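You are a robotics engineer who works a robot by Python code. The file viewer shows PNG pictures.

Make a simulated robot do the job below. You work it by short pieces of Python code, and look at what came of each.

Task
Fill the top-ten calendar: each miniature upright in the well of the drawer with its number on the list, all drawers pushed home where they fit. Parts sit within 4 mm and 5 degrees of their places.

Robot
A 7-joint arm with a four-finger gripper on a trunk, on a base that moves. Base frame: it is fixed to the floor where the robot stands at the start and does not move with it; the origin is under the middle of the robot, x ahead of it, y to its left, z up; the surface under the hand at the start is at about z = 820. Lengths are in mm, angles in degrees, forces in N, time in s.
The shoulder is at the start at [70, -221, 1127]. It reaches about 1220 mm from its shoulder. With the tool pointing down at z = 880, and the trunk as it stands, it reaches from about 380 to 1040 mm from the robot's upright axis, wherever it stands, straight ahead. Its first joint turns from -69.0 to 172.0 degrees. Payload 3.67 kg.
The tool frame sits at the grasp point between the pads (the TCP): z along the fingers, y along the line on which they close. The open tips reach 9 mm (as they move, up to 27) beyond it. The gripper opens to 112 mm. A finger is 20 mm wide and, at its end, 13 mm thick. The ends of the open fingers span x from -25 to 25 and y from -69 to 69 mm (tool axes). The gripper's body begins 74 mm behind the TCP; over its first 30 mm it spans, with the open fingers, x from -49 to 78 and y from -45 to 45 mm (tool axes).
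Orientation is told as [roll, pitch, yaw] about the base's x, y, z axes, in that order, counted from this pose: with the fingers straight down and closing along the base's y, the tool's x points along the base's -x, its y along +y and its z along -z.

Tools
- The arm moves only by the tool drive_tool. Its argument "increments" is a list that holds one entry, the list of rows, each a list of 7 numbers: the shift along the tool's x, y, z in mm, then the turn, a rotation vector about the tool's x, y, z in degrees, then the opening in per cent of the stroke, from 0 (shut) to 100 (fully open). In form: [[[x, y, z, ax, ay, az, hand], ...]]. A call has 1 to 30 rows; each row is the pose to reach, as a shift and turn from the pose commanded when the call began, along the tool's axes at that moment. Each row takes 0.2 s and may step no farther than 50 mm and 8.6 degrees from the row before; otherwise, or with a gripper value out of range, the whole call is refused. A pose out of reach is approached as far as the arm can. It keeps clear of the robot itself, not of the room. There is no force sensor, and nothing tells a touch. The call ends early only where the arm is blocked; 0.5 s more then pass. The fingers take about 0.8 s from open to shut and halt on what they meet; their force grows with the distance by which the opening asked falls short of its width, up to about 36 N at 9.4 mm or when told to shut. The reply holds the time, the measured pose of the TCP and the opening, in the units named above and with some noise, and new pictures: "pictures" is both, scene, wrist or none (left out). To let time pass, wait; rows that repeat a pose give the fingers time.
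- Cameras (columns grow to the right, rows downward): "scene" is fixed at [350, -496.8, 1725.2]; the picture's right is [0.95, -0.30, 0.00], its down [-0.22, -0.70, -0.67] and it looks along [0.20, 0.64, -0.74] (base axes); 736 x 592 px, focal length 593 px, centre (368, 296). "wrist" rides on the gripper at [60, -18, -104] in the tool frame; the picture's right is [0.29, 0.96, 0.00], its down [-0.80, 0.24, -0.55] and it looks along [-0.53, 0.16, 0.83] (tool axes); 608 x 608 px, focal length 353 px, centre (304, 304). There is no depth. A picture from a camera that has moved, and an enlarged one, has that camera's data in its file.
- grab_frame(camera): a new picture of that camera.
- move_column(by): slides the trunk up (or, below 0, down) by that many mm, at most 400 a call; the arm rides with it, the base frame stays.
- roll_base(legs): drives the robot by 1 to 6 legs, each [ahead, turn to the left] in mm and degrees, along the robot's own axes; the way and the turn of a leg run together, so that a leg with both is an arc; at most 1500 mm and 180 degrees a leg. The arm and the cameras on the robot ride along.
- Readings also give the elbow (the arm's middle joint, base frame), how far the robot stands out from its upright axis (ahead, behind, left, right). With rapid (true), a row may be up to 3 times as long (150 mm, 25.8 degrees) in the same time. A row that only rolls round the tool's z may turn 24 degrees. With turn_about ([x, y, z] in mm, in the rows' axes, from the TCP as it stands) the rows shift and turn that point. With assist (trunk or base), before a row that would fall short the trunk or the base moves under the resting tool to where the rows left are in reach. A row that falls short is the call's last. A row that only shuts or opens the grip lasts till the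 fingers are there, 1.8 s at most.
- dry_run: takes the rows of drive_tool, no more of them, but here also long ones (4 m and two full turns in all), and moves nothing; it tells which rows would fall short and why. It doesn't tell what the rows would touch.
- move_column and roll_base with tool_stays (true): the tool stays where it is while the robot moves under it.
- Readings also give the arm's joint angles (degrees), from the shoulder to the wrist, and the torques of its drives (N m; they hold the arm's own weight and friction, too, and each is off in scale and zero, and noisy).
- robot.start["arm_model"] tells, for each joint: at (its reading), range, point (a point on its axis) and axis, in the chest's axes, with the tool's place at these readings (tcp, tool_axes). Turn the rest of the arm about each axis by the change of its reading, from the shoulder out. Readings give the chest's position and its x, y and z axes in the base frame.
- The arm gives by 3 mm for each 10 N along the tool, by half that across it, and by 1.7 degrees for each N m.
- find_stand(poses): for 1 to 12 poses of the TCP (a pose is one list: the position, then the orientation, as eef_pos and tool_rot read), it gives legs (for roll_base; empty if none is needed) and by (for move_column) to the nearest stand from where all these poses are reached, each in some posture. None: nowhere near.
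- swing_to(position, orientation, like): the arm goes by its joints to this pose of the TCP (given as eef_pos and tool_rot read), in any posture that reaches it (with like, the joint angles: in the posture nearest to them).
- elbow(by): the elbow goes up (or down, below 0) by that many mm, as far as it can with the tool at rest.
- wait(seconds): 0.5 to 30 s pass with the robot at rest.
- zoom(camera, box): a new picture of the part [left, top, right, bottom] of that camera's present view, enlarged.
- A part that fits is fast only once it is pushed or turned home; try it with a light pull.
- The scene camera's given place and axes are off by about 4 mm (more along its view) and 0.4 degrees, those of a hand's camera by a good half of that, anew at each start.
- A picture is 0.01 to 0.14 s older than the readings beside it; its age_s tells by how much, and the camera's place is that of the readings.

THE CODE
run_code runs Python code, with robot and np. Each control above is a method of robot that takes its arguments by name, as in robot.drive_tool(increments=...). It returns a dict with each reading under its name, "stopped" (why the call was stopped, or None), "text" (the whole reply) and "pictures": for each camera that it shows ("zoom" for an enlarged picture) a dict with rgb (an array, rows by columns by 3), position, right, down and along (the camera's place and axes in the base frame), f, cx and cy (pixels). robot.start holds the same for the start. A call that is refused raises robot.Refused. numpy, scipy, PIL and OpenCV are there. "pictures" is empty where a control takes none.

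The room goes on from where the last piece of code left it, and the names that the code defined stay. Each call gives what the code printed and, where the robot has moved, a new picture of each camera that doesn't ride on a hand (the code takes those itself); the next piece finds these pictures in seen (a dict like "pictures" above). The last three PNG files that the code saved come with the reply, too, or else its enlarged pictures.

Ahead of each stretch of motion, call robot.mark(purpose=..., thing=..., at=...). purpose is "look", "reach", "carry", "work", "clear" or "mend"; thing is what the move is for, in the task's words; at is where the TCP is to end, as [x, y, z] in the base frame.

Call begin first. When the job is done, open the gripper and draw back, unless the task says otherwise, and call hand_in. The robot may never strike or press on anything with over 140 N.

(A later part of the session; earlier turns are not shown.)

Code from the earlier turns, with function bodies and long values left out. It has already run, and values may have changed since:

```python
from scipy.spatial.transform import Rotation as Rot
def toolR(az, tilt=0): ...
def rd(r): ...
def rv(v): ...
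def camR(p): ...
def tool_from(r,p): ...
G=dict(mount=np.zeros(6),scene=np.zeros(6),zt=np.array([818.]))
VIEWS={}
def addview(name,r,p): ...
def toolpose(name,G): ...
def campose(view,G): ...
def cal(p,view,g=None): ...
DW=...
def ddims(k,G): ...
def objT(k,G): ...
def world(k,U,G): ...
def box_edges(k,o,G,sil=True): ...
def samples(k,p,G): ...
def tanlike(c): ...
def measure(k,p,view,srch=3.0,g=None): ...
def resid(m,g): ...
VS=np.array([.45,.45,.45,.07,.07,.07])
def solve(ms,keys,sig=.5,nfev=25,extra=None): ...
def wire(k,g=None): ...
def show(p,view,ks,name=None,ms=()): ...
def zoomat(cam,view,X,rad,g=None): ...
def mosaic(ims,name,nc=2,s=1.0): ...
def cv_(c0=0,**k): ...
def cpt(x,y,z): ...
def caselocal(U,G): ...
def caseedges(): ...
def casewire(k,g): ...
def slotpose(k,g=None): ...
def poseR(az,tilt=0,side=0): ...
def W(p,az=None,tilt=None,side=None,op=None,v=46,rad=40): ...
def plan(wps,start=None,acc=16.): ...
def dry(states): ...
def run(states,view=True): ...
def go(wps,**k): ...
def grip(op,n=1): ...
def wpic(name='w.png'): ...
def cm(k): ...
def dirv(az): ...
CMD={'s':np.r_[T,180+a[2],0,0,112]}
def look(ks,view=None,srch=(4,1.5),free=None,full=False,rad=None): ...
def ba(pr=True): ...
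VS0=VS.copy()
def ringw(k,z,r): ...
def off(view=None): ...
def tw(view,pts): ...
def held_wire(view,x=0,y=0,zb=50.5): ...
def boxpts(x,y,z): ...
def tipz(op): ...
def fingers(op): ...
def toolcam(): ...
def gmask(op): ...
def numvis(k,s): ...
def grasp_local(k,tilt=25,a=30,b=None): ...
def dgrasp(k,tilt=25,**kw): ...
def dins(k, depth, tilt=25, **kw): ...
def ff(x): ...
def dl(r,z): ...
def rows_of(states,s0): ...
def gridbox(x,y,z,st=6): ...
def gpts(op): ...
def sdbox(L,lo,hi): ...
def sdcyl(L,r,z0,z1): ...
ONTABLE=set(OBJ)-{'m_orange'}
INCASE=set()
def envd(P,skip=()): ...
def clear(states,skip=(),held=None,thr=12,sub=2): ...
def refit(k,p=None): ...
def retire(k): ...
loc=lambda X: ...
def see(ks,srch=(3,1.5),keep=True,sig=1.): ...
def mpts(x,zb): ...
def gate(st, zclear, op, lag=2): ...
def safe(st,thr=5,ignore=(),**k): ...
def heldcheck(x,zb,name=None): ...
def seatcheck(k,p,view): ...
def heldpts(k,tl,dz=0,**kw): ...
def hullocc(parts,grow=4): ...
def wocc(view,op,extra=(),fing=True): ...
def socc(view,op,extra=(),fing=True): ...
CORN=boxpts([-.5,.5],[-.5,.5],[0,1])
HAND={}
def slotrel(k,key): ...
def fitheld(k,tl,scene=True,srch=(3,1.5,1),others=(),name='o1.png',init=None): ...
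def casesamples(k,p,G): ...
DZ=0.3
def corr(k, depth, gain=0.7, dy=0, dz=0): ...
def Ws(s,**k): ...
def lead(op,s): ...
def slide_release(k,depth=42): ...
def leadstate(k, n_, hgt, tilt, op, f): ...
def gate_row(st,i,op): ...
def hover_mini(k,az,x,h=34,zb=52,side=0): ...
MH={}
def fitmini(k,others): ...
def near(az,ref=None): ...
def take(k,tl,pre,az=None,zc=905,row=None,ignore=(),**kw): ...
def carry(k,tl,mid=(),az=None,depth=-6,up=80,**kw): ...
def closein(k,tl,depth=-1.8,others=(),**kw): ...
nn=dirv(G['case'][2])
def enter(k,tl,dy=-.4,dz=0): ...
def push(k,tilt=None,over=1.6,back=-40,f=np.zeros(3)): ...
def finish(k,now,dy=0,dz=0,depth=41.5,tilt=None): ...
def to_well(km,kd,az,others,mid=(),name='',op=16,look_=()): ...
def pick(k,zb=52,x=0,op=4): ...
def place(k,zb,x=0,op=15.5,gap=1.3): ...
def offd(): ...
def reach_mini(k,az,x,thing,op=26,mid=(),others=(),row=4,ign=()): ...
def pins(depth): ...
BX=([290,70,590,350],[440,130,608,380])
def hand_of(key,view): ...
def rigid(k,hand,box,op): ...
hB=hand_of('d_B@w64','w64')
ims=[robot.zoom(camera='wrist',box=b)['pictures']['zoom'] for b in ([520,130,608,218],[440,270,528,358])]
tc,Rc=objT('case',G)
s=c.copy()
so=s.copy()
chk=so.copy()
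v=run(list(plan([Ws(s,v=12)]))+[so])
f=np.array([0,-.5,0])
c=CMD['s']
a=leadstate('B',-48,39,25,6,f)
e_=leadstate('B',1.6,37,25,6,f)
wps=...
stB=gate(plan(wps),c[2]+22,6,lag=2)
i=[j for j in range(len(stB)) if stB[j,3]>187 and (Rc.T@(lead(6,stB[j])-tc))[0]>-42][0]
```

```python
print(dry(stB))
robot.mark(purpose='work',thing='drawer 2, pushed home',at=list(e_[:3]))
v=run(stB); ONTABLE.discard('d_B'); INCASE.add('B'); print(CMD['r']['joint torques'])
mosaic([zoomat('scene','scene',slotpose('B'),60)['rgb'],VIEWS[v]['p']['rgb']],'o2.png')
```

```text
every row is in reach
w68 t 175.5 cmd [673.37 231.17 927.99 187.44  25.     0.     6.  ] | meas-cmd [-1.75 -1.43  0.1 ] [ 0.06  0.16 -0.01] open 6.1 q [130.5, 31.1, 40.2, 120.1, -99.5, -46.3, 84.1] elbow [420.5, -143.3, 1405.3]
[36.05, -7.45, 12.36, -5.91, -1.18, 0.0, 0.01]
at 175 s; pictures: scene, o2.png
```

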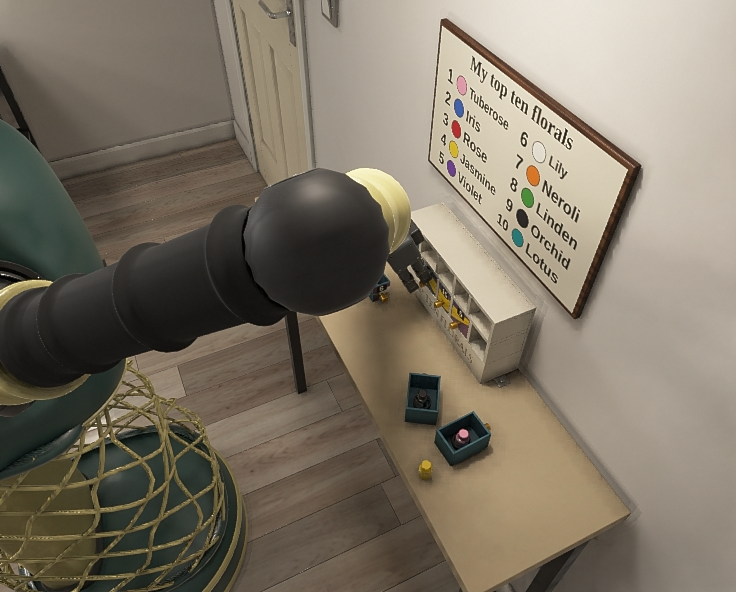

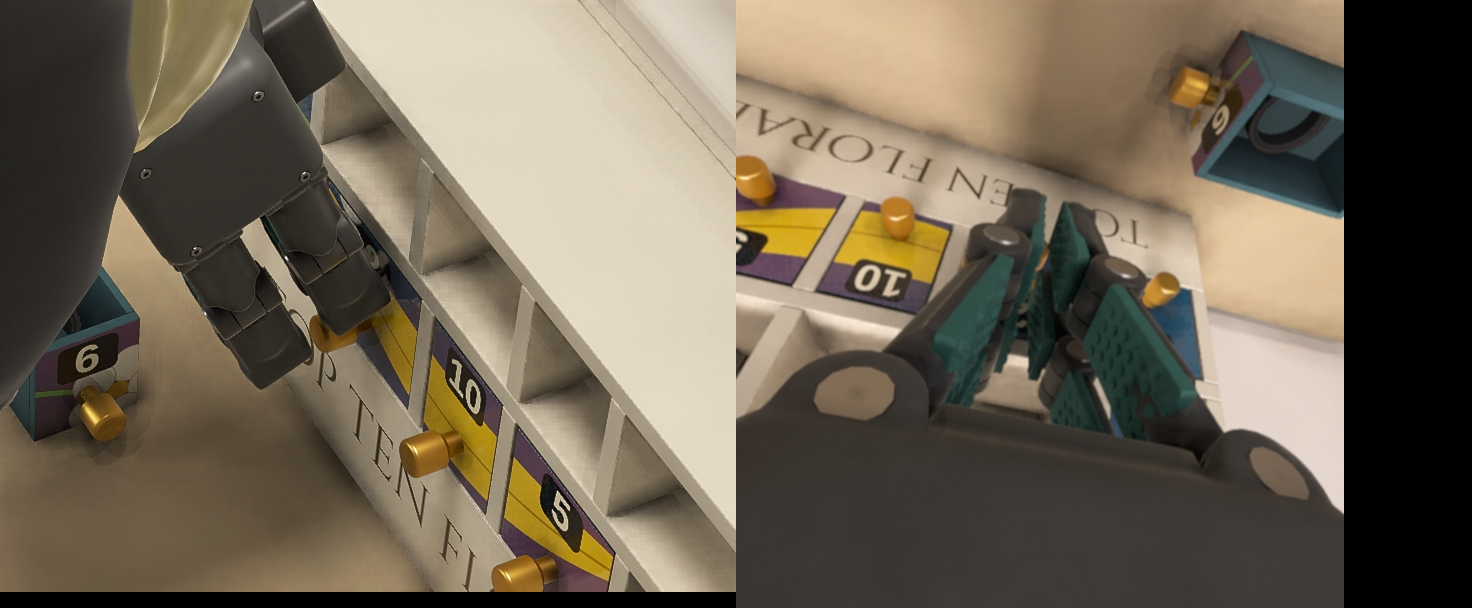

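```python
ms=reach_mini('m_green',187,20.3,'Linden miniature (green)',others=['d_8','d_A'],ign=('k_B',))
v=pick('m_green',zb=51.3,x=20.3,op=9)
im0=fitmini('m_green',['d_8','d_A'])
assert 18<MH['m_green'][0]<22.5 and 15<CMD['r']['gripper_width']<17
im1=to_well('m_green','d_8',G['d_8'][2]+270,['d_A','m_white'],name='Linden miniature to the well of drawer 8')
mosaic([im0,im1],'o2.png')
```

```text
at grasp {'m_green': (4.4, 0.0), 'd_A': (9.1, 0.0), 'd_8': (14.1, 0.0)}
13 rows; clear {'case': (7.8, 0.0)} 
w69 t 178.5 cmd [585.24 566.88 905.06 187.     0.     0.    26.  ] | meas-cmd [ 0.7  -1.42 -1.53] [-0.    0.07  0.01] open 25.7 q [116.0, 0.4, 60.0, 93.6, -62.3, -61.8, 76.7] elbow [507.0, 137.9, 1333.5]
w69 [ 0.91 -0.75  0.7  -0.02 -0.04 -0.07] [('m_green', 38, 0.28), ('d_8', 38, 0.13), ('d_A', 32, 0.06)]
offset [ 1.61 -2.17 -0.83]
w70 t 180.1 cmd [584.62 568.83 870.56 187.     0.     0.     9.  ] | meas-cmd [ 1.04 -2.41 -1.07] [-0.03  0.1  -0.08] open 16.3 q [114.1, -0.6, 58.3, 93.4, -64.0, -59.6, 77.5] elbow [509.8, 149.3, 1322.2]
in hand [20.28  0.3  50.74] view [ 0.17  0.66  0.29 -0.01 -0.03 -0.02]
at release {'d_8': (1.7, 0.0)}
7 rows; clear {'d_A': (9.7, 0.0), 'held:table': (9.1, 0.0), 'held:d_8': (10.2, 6.0)} 
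w71 t 181.9 cmd [567.65 481.33 926.8  179.48   0.     0.     9.  ] | meas-cmd [ 1.25 -0.49  1.86] [-0.04 -0.08  0.24] open 16.3 q [121.2, 8.5, 57.8, 104.4, -62.6, -59.6, 84.2] elbow [487.8, 64.4, 1380.8]
w71 [-0.65  0.31  0.49 -0.02 -0.   -0.06] [('d_8', 45, 0.06), ('d_A', 11, 0.02), ('m_white', 25, 0.13)]
offset [ 0.6  -0.18  2.35]
at 182 s; pictures: scene, w.png, o2.png
```

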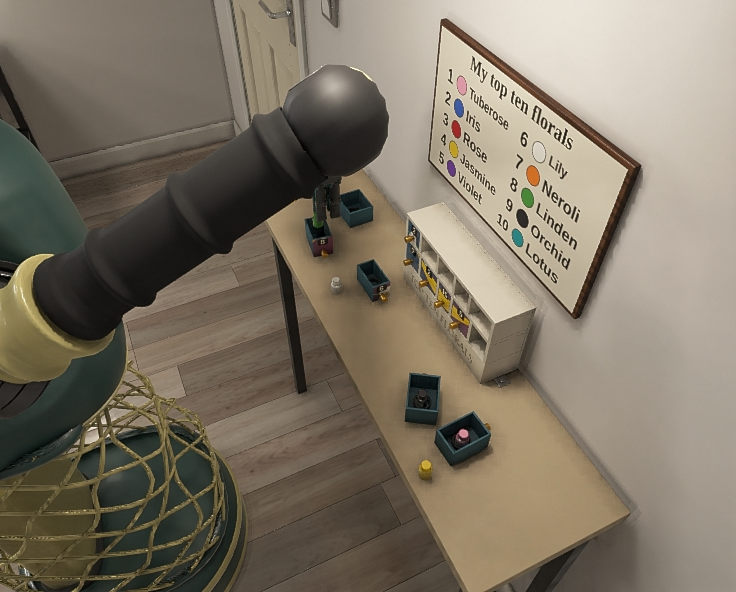

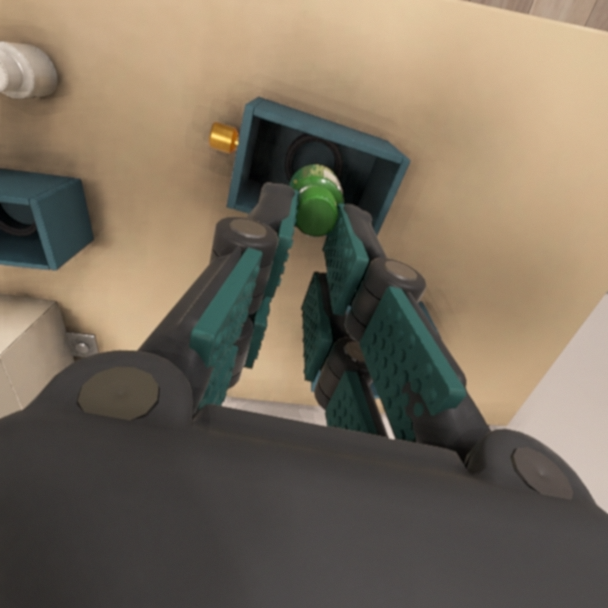

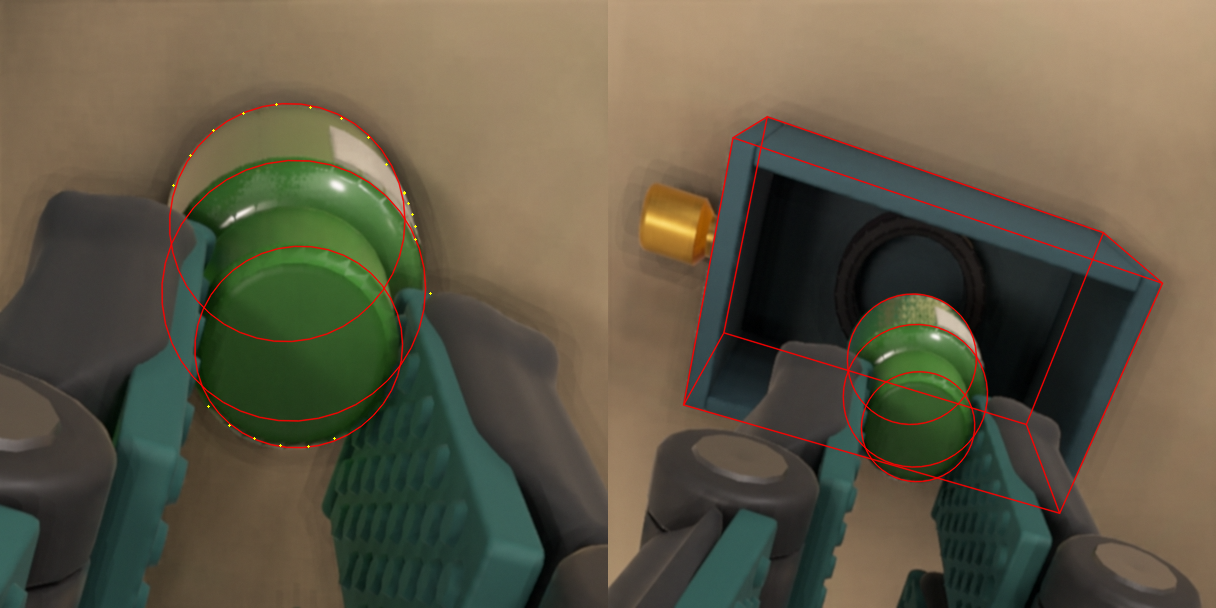

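```python
v=place('d_8',MH['m_green'][2],x=20.4,op=23,gap=1.7)
```

```text
w72 t 183.6 cmd [567.56 481.98 872.79 179.48   0.     0.    23.  ] | meas-cmd [1.55 0.49 0.59] [-0.02  0.11 -0.26] open 22.7 q [118.0, 6.8, 55.0, 104.1, -65.7, -56.0, 86.2] elbow [503.8, 80.5, 1354.9]
well in tool [21.34 -0.64 54.37]
at 184 s; pictures: scene, o1.png
```

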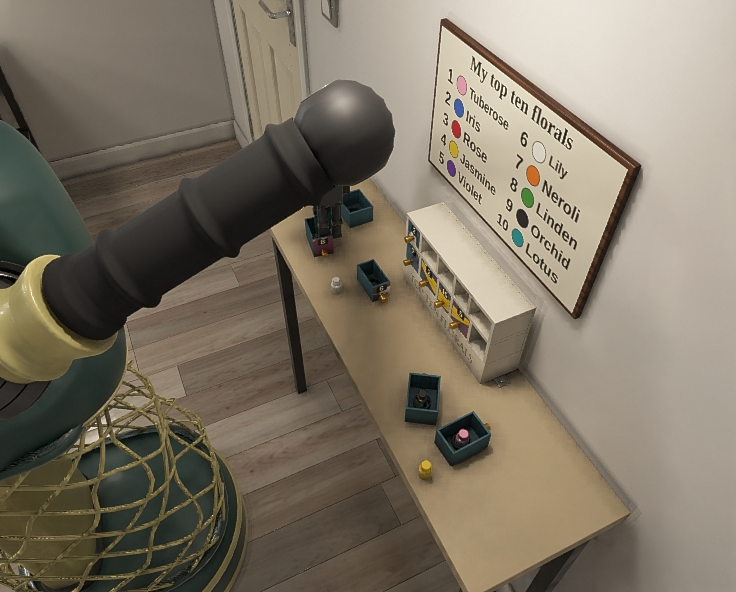

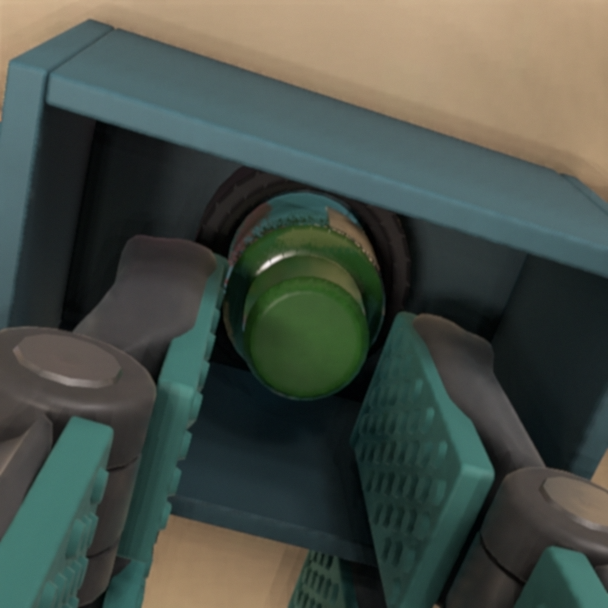

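```python
c=CMD['s']
v=take('8',25,[W([c[0],c[1],908],v=18,rad=4),W([c[0],c[1],935],rad=15)],az=G['d_8'][2]+360)
im0=VIEWS[v]['p']['rgb']
v=carry('8',25,mid=[W([565,230,950],az=222,rad=100)])
rear,front,e=fitheld('8',25); mosaic([im0,VIEWS[v]['p']['rgb']],'w.png')
```

```text
19 rows; clear {'d_8': (2.0, 0.0)} 
w73 t 188.2 cmd [547.3  440.61 868.2  269.48  25.     0.    38.  ] | meas-cmd [ 0.98 -1.45  1.24] [ 0.05 -0.09 -0.1 ] open 45.0 q [108.5, 26.8, 62.2, 117.5, -83.7, -40.7, 0.6] elbow [510.5, -93.4, 1262.0]
17 rows; clear {'held:table': (8.9, 0.0), 'held:case': (6.4, 16.0)} 
w74 t 192.1 cmd [643.49  49.03 928.98 187.44  25.     0.    38.  ] | meas-cmd [ 0.32 -1.67 -0.84] [ 0.09  0.05 -0.08] open 45.0 q [128.0, 61.3, 45.3, 126.3, -105.1, -58.8, 64.0] elbow [298.5, -351.0, 1273.8]
rear [-4.65 -2.01 -2.04] front [-79.45  -2.52  -1.77] roll,pitch,yaw [0.23 0.21 0.39] sd [0.32 0.26 0.23 0.22 0.31 0.37] 
n [(42, 0.05), (24, 0.04), (55, 0.08), (146, 0.22), (30, 0.18)] view [-0.05 -0.27 -0.44  0.04 -0.07  0.03] hand [-17.67   0.16  63.78]
at 192 s; pictures: scene, o1.png, w.png
```

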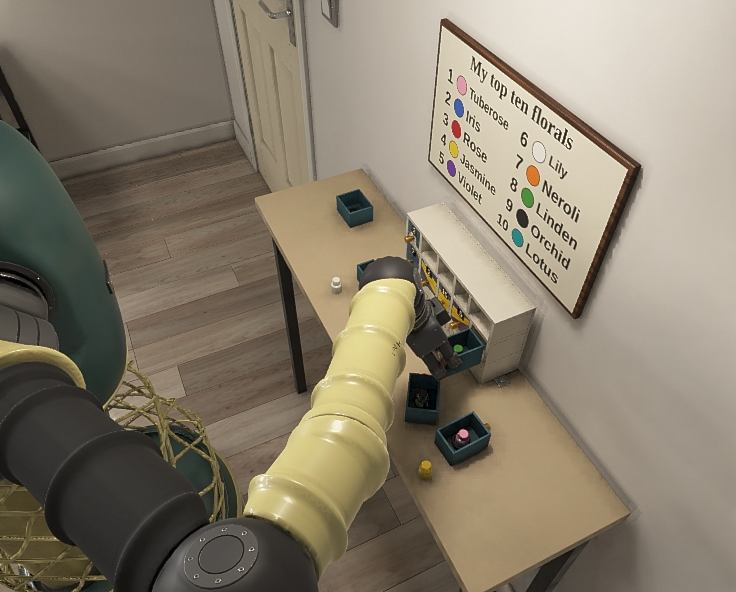

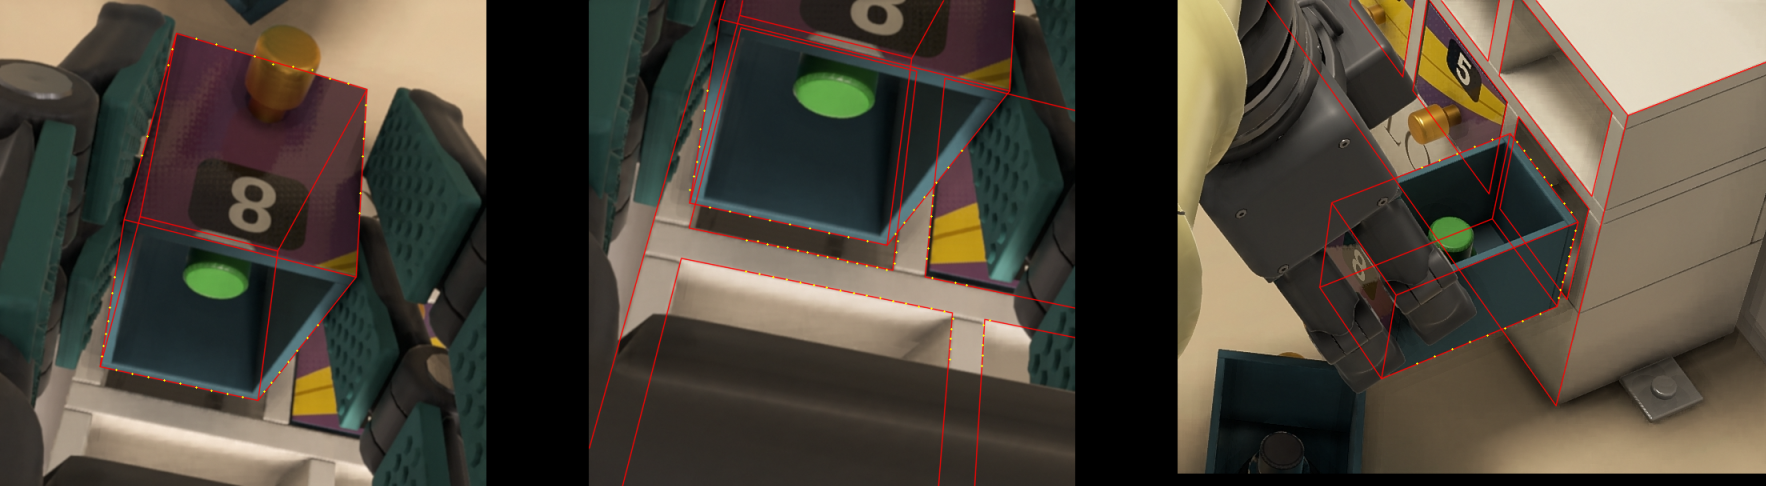

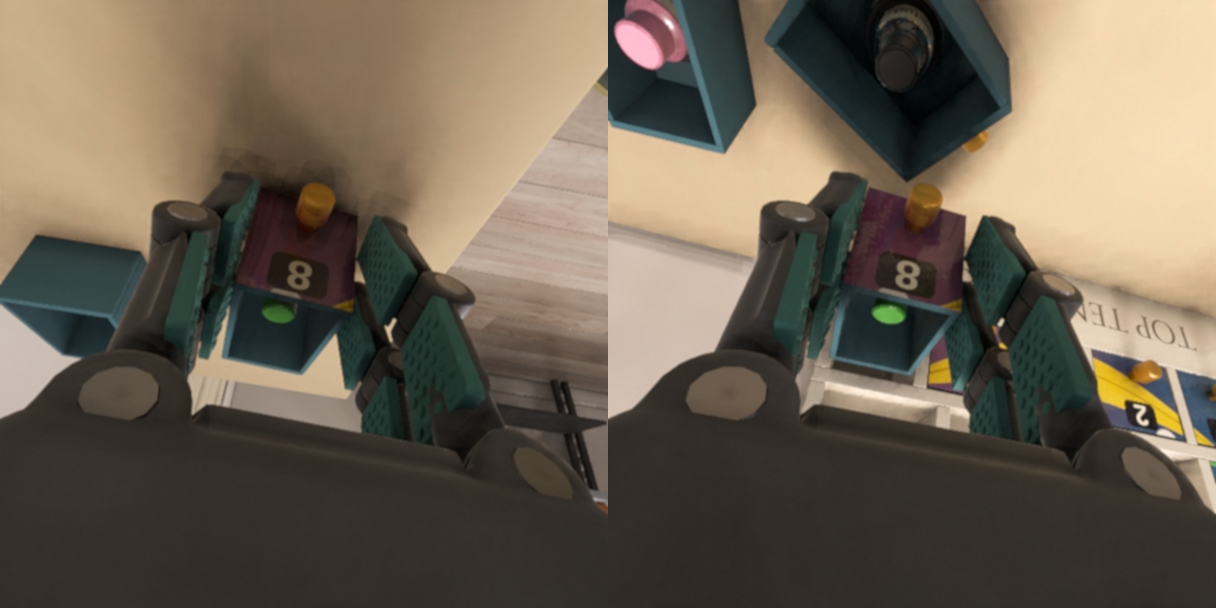

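```python
def closein(k,tl,depth=-2.0,dy=-.4,dz=0):
    hand=HAND[k]; s=corr(k,depth,gain=.5,dy=dy,dz=dz); print('step',s-CMD['s']); run(plan([Ws(s,v=4)]))
    r=rigid(k,hand,[180,300,380,450],DW[k][0]); v=CMD['view']
    ps=zoomat('scene','scene',slotpose(k)-nn*20,55); pw=robot.zoom(camera='wrist',box=[180,300,380,450])['pictures']['zoom']
    mosaic([show(pw,v,['d_%s@%s'%(k,v),'case']),show(ps,'scene',['d_%s@%s'%(k,v)])],'o1.png'); return r
rear,front,e=closein('8',25)
```

```text
step [ 2.33  2.26  2.2  -0.14  0.1  -0.13  0.  ]
w75 t 192.7 cmd [645.82  51.29 931.17 187.29  25.1   -0.13  38.  ] | meas-cmd [ 0.42 -1.37 -0.65] [0.04 0.17 0.17] open 45.0 q [128.1, 60.8, 45.5, 126.0, -104.7, -58.7, 63.9] elbow [303.7, -346.5, 1275.8]
rear [-2.05 -0.04  0.51] front [-76.85  -0.61   0.73] [0.19 0.17 0.44] [28.51, -21.51, 14.84, -2.4, -0.93, 0.35, -0.03]
at 193 s; pictures: scene, o1.png
```

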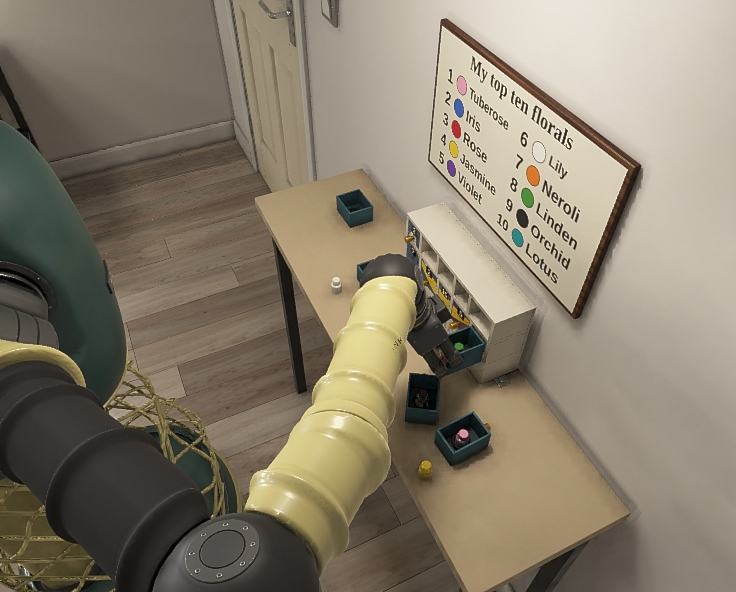

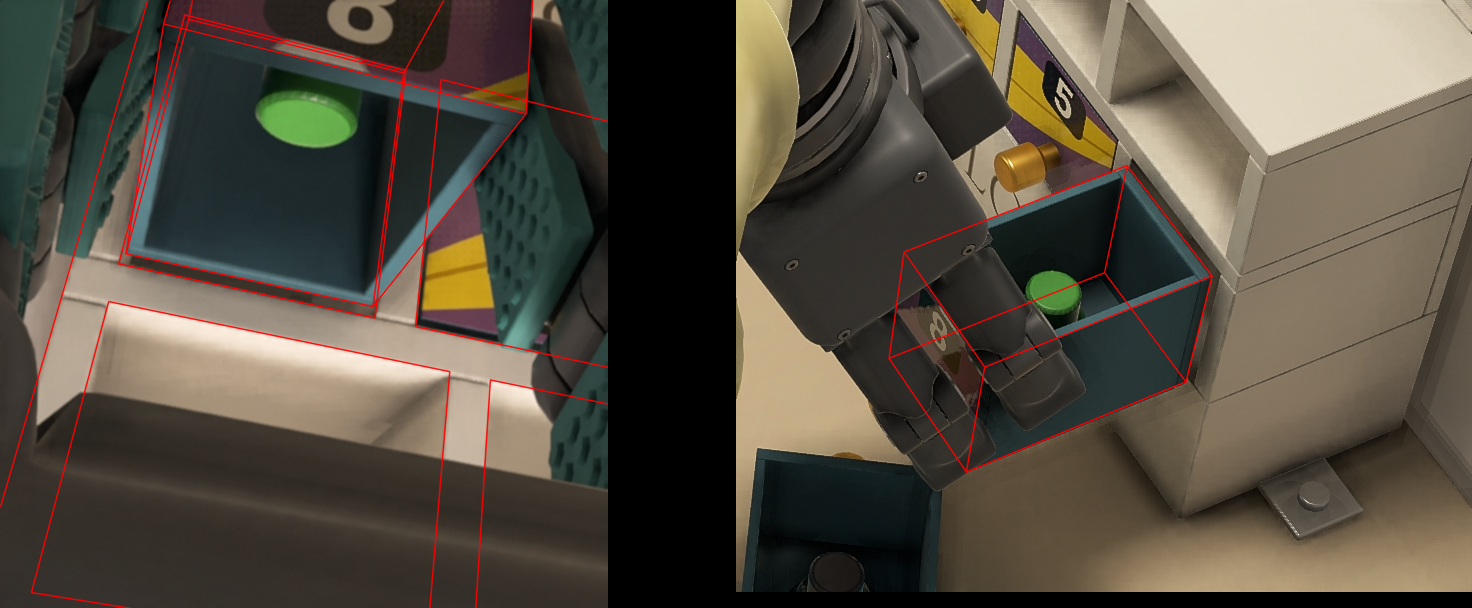

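```python
def enter_finish(k,tl,dy=-.15,dz=0,**kw):
    rear,front,e=enter(k,tl,dy=dy,dz=dz)
    assert rear[0]>2.3, 'not entered'
    return finish(k,rear[0],dy=-.7*(rear[1]+front[1])/2,dz=-.7*((rear[2]+front[2])/2-DZ),**kw)
v=enter_finish('8',25)
```

```text
w76 t 194.2 cmd [651.78  52.17 930.89 187.19  25.16  -0.19  38.  ] | meas-cmd [ 0.73 -1.41 -0.86] [ 0.04  0.02 -0.21] open 45.0 q [127.8, 60.0, 45.6, 125.3, -104.9, -58.5, 64.7] elbow [307.6, -341.5, 1278.9]
rear [4.73 0.54 1.02] front [-70.07   0.61   1.02] [ 0.1  -0.   -0.06] [29.32, -22.17, 15.6, -2.59, -1.27, 0.46, -0.02]
corner [  -5.25 -121.17   97.66] {}
w77 t 195.6 cmd [688.29  56.53 930.39 187.19  25.16  -0.19  54.  ] | meas-cmd [ 0.62 -1.08 -0.6 ] [ 0.1   0.09 -0.15] open 54.2 q [125.9, 57.2, 46.7, 120.4, -102.8, -56.9, 62.4] elbow [327.1, -326.4, 1285.0]
push clear {}
w78 t 198.5 cmd [695.39  57.23 928.41 187.44  25.16   0.     6.  ] | meas-cmd [-0.13 -1.12  2.02] [-0.03  0.16 -0.05] open 5.8 q [125.9, 56.6, 46.4, 119.4, -102.1, -56.2, 61.3] elbow [332.9, -322.8, 1284.5]
[32.74, -19.88, 15.96, -4.85, -1.5, 0.71, -0.01]
at 198 s; pictures: scene, o1.png, o2.png
```

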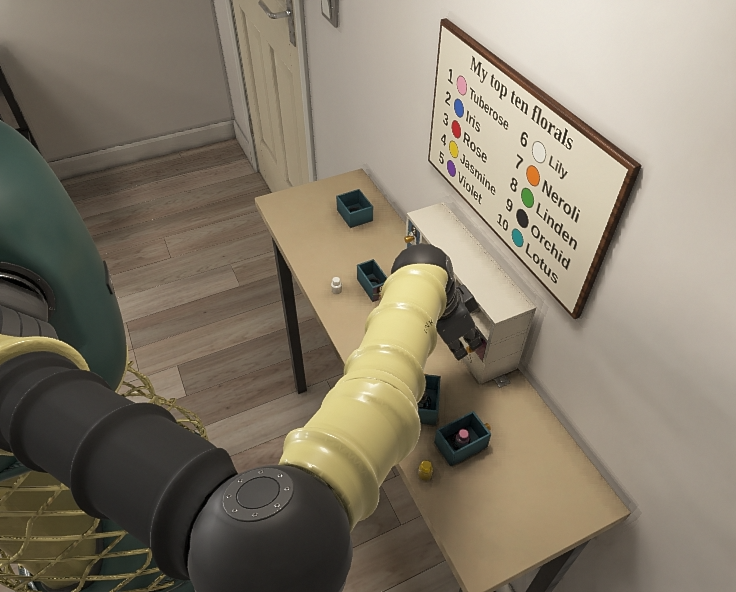

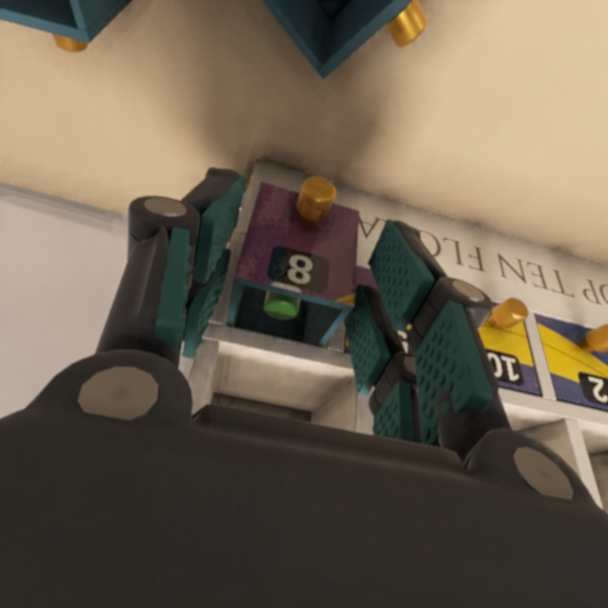

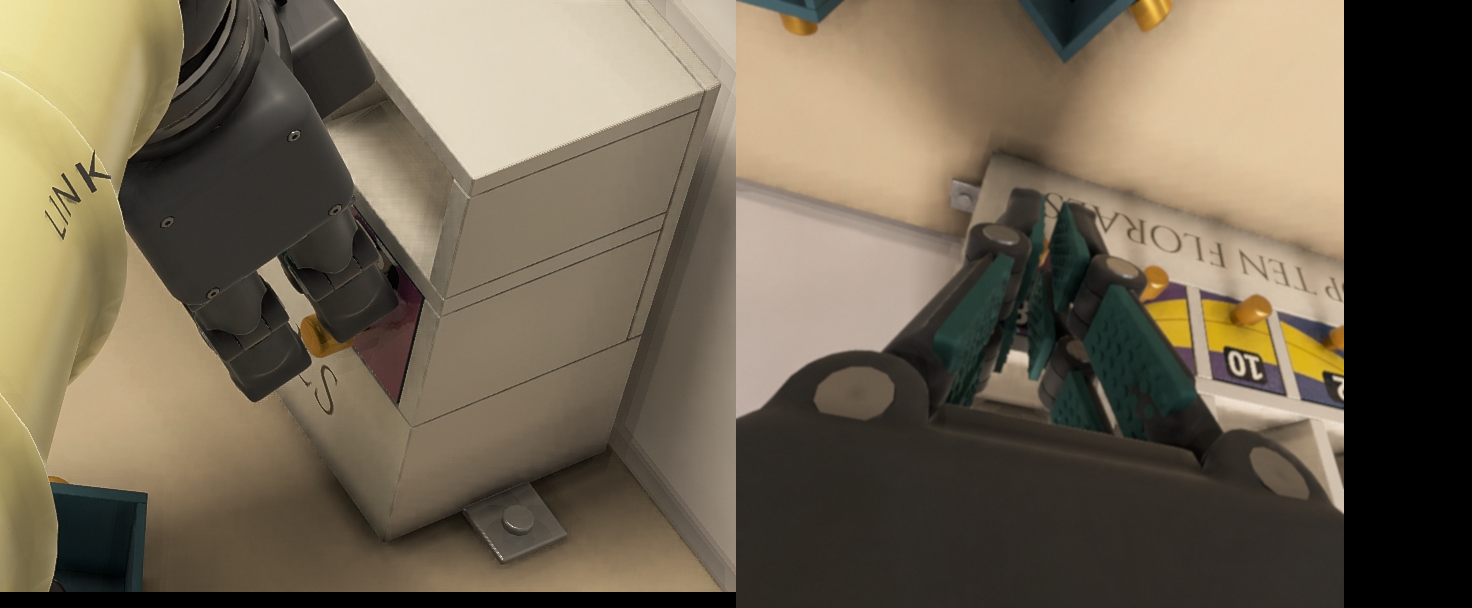

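```python
for az in (100,115,130,145,160,175):
    print(az,clear(np.r_[hover_mini('m_yellow',az,0)-[0,0,34],az,0,0,26],thr=20))
```

```text
100 {'m_yellow': (5.1, 0.0), 'd_D': (15.3, 0.0)}
115 {'m_yellow': (5.0, 0.0), 'd_D': (12.6, 0.0)}
130 {'m_yellow': (5.0, 0.0), 'd_D': (7.1, 0.0)}
145 {'m_yellow': (5.0, 0.0), 'd_D': (6.2, 0.0)}
160 {'m_yellow': (5.0, 0.0), 'd_D': (7.8, 0.0)}
175 {'m_yellow': (5.0, 0.0), 'd_D': (11.9, 0.0)}
at 198 s; pictures: none, as the robot has not moved
```

```python
ms=reach_mini('m_yellow',180,0,'Jasmine miniature (yellow)',others=['d_D','d_C'],ign=('k_8',))
v=pick('m_yellow',zb=52); im0=heldcheck(0,52)
assert 10.5<CMD['r']['gripper_width']<13
MH['m_yellow']=np.array([0,0,52.])
im1=to_well('m_yellow','d_A',G['d_A'][2],['d_6'],mid=[W([585,330,958],az=125,rad=120)],name='Jasmine miniature to the well of drawer 4',op=12)
mosaic([im0,im1],'o2.png')
```

```text
at grasp {'m_yellow': (5.0, 0.0), 'd_D': (13.8, 0.0)}
10 rows; clear {'case': (7.2, 0.0)} 
w79 t 200.9 cmd [ 571.95 -103.45  905.06  180.      0.      0.     26.  ] | meas-cmd [ 2.05 -1.94  0.21] [ 0.01  0.13 -0.  ] open 26.0 q [135.0, 73.9, 38.7, 119.4, -83.6, -78.1, 44.0] elbow [210.5, -407.3, 1225.7]
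w79 [ 0.44 -0.07 -0.05 -0.01 -0.05 -0.02] [('m_yellow', 38, 0.11), ('d_D', 31, 0.09), ('d_C', 30, 0.03)]
offset [ 2.5  -2.01  0.16]
w80 t 203.2 cmd [ 570.8  -101.59  870.66  180.      0.      0.      4.  ] | meas-cmd [ 1.04 -2.02  1.11] [0.04 0.14 0.01] open 11.4 q [130.9, 73.9, 38.9, 119.6, -86.2, -75.2, 44.9] elbow [215.1, -402.5, 1214.2]
at release {'d_A': (2.9, 0.0)}
20 rows; clear {'held:table': (8.8, 0.0)} 
w81 t 208.0 cmd [652.51 554.87 920.06  98.65   0.     0.     4.  ] | meas-cmd [ 0.29  0.31 -0.86] [ 0.26  0.09 -0.06] open 11.4 q [117.3, -0.3, 55.9, 85.9, -55.9, -62.1, 155.0] elbow [503.6, 145.1, 1348.3]
w81 [ 0.06 -0.32  0.57 -0.   -0.   -0.  ] [('d_A', 13, 0.08)]
offset [ 0.35 -0.   -0.29]
at 208 s; pictures: scene, w.png, o2.png
```

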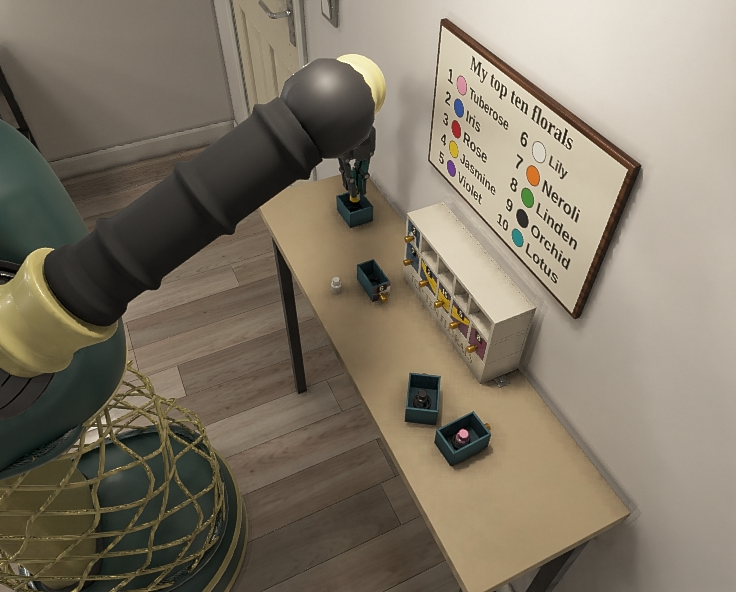

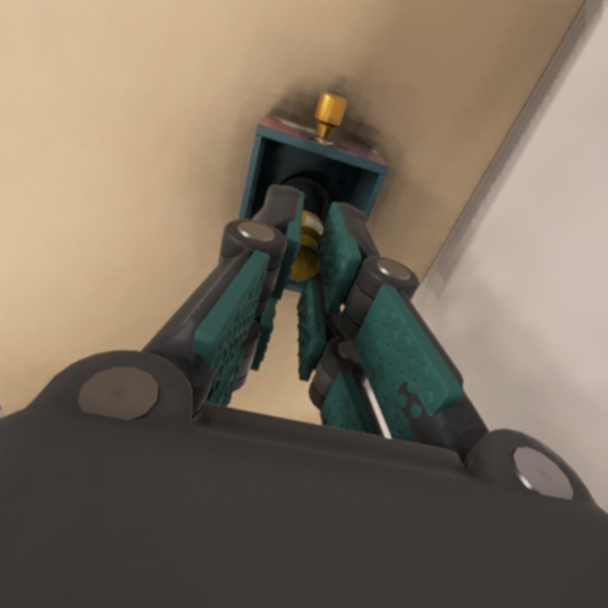

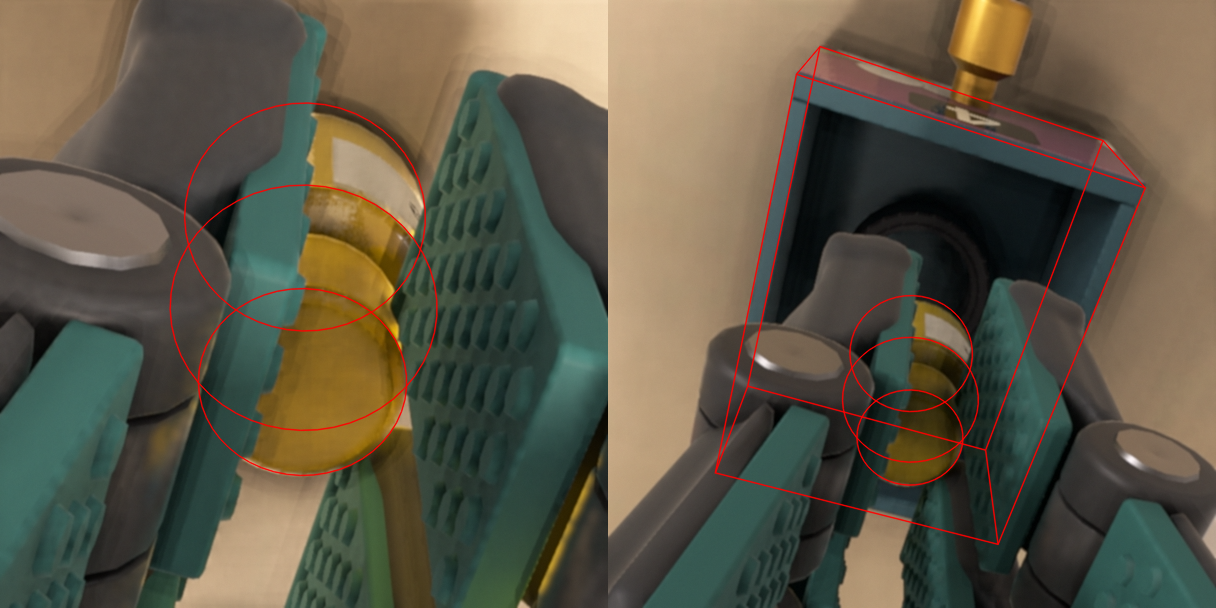

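```python
v=place('d_A',52.2,x=-.7,op=16)
```

```text
w82 t 209.7 cmd [652.34 555.82 875.43  98.65   0.     0.    16.  ] | meas-cmd [ 1.98 -0.69  0.04] [ 0.02  0.01 -0.05] open 15.6 q [114.3, -1.1, 54.5, 85.6, -58.5, -59.8, 156.1] elbow [507.8, 152.3, 1322.3]
well in tool [ 0.25 -1.49 56.41]
at 210 s; pictures: scene, o1.png
```

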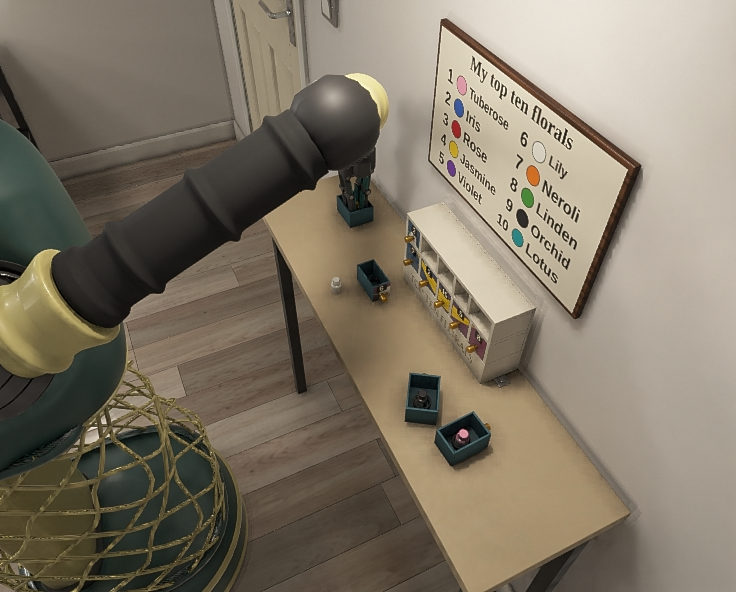

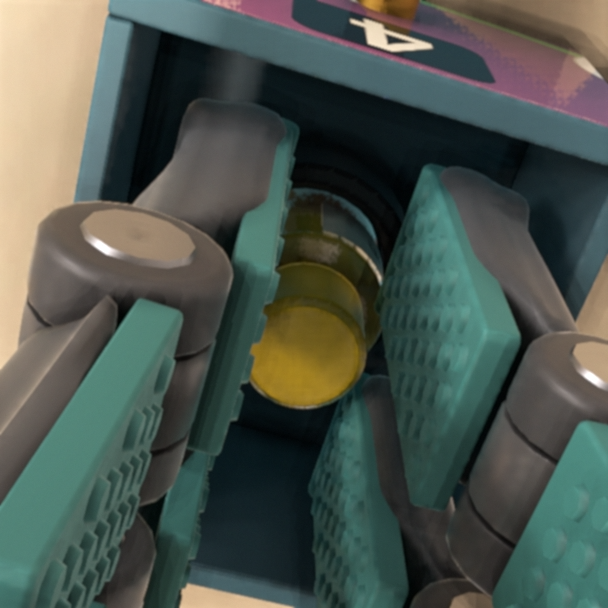

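```python
c=CMD['s']
v=take('A',25,[W([c[0],c[1],903],v=18,rad=4),W([c[0],c[1],930],rad=15)],az=G['d_A'][2],zc=898)
im0=VIEWS[v]['p']['rgb']
v=carry('A',25,mid=[W([575,330,975],az=150,rad=100)],up=90)
rear,front,e=fitheld('A',25); mosaic([im0,VIEWS[v]['p']['rgb']],'w.png')
```

```text
10 rows; clear {'d_A': (5.4, 0.0), 'table': (11.9, 9.0)} 
w83 t 213.1 cmd [646.7  595.13 861.73  98.65  25.     0.    53.  ] | meas-cmd [ 0.25 -0.28  0.  ] [0.01 0.11 0.1 ] open 59.9 q [113.8, -18.3, 48.3, 70.8, -56.7, -80.1, 156.5] elbow [471.5, 297.9, 1303.3]
19 rows; clear {'held:table': (9.4, 0.0), 'held:case': (6.4, 18.0)} 
w84 t 217.4 cmd [643.2   56.56 983.32 187.44  25.     0.    53.  ] | meas-cmd [ 1.05 -0.22 -0.81] [0.07 0.18 0.07] open 59.9 q [146.1, 50.3, 28.3, 125.9, -93.9, -48.2, 63.3] elbow [284.6, -294.4, 1398.0]
rear [-5.95 -1.02 -0.29] front [-80.75  -1.42  -0.14] roll,pitch,yaw [0.24 0.12 0.31] sd [0.28 0.24 0.22 0.25 0.38 0.36] 
n [(39, 0.11), (23, 0.09), (46, 0.11), (229, 0.26), (27, 0.1)] view [-0.11 -0.52 -0.09  0.07 -0.15 -0.21] hand [-18.5    0.17  55.59]
at 217 s; pictures: scene, o1.png, w.png
```

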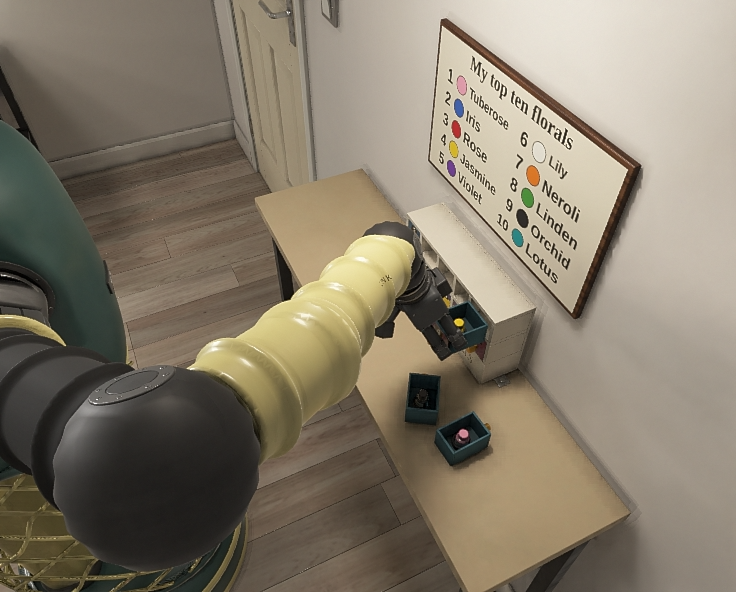

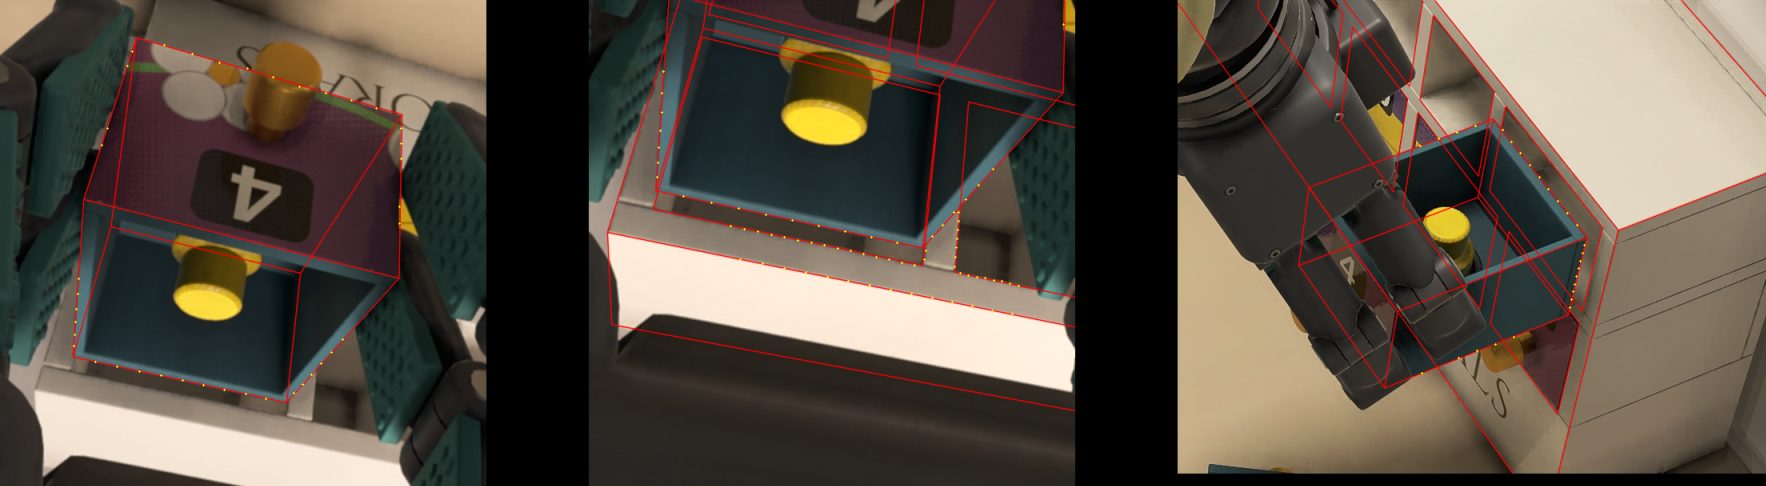

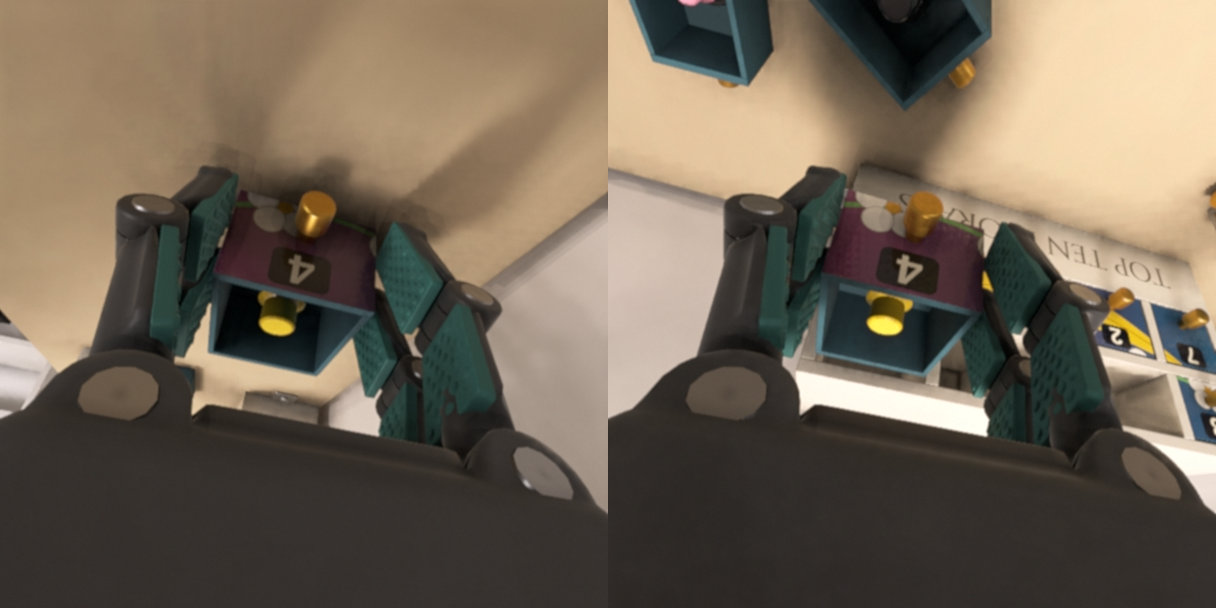

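```python
v=enter_finish('A',25,dy=-.35,dz=-.2)
```

```text
w85 t 218.5 cmd [652.95  58.66 983.67 187.38  25.04  -0.08  53.  ] | meas-cmd [-0.71 -0.14 -1.23] [-0.08 -0.14  0.06] open 59.9 q [145.0, 49.9, 29.1, 124.9, -94.3, -48.2, 63.5] elbow [289.5, -291.2, 1395.7]
rear [ 2.86  0.67 -0.29] front [-71.94   0.03  -0.42] [ 0.06 -0.1   0.49] [28.99, -25.07, 13.26, -4.88, -0.64, 0.32, -0.12]
corner [  -3.15 -113.97  151.67] {}
w86 t 219.9 cmd [691.3   63.42 984.13 187.38  25.04  -0.08  69.  ] | meas-cmd [ 0.79 -0.93 -0.71] [-0.06  0.23  0.09] open 69.3 q [141.9, 47.4, 30.9, 119.4, -91.0, -47.2, 59.9] elbow [315.6, -274.3, 1394.9]
push clear {}
w87 t 223.2 cmd [694.93  64.37 986.92 187.44  25.04   0.     6.  ] | meas-cmd [-0.93 -1.82  0.21] [-0.03  0.29  0.05] open 6.4 q [142.3, 47.0, 30.6, 119.0, -90.2, -46.9, 59.3] elbow [313.6, -269.3, 1398.2]
[31.35, -25.11, 14.42, -7.91, -1.44, 1.11, -0.06]
at 223 s; pictures: scene, o1.png, o2.png
```

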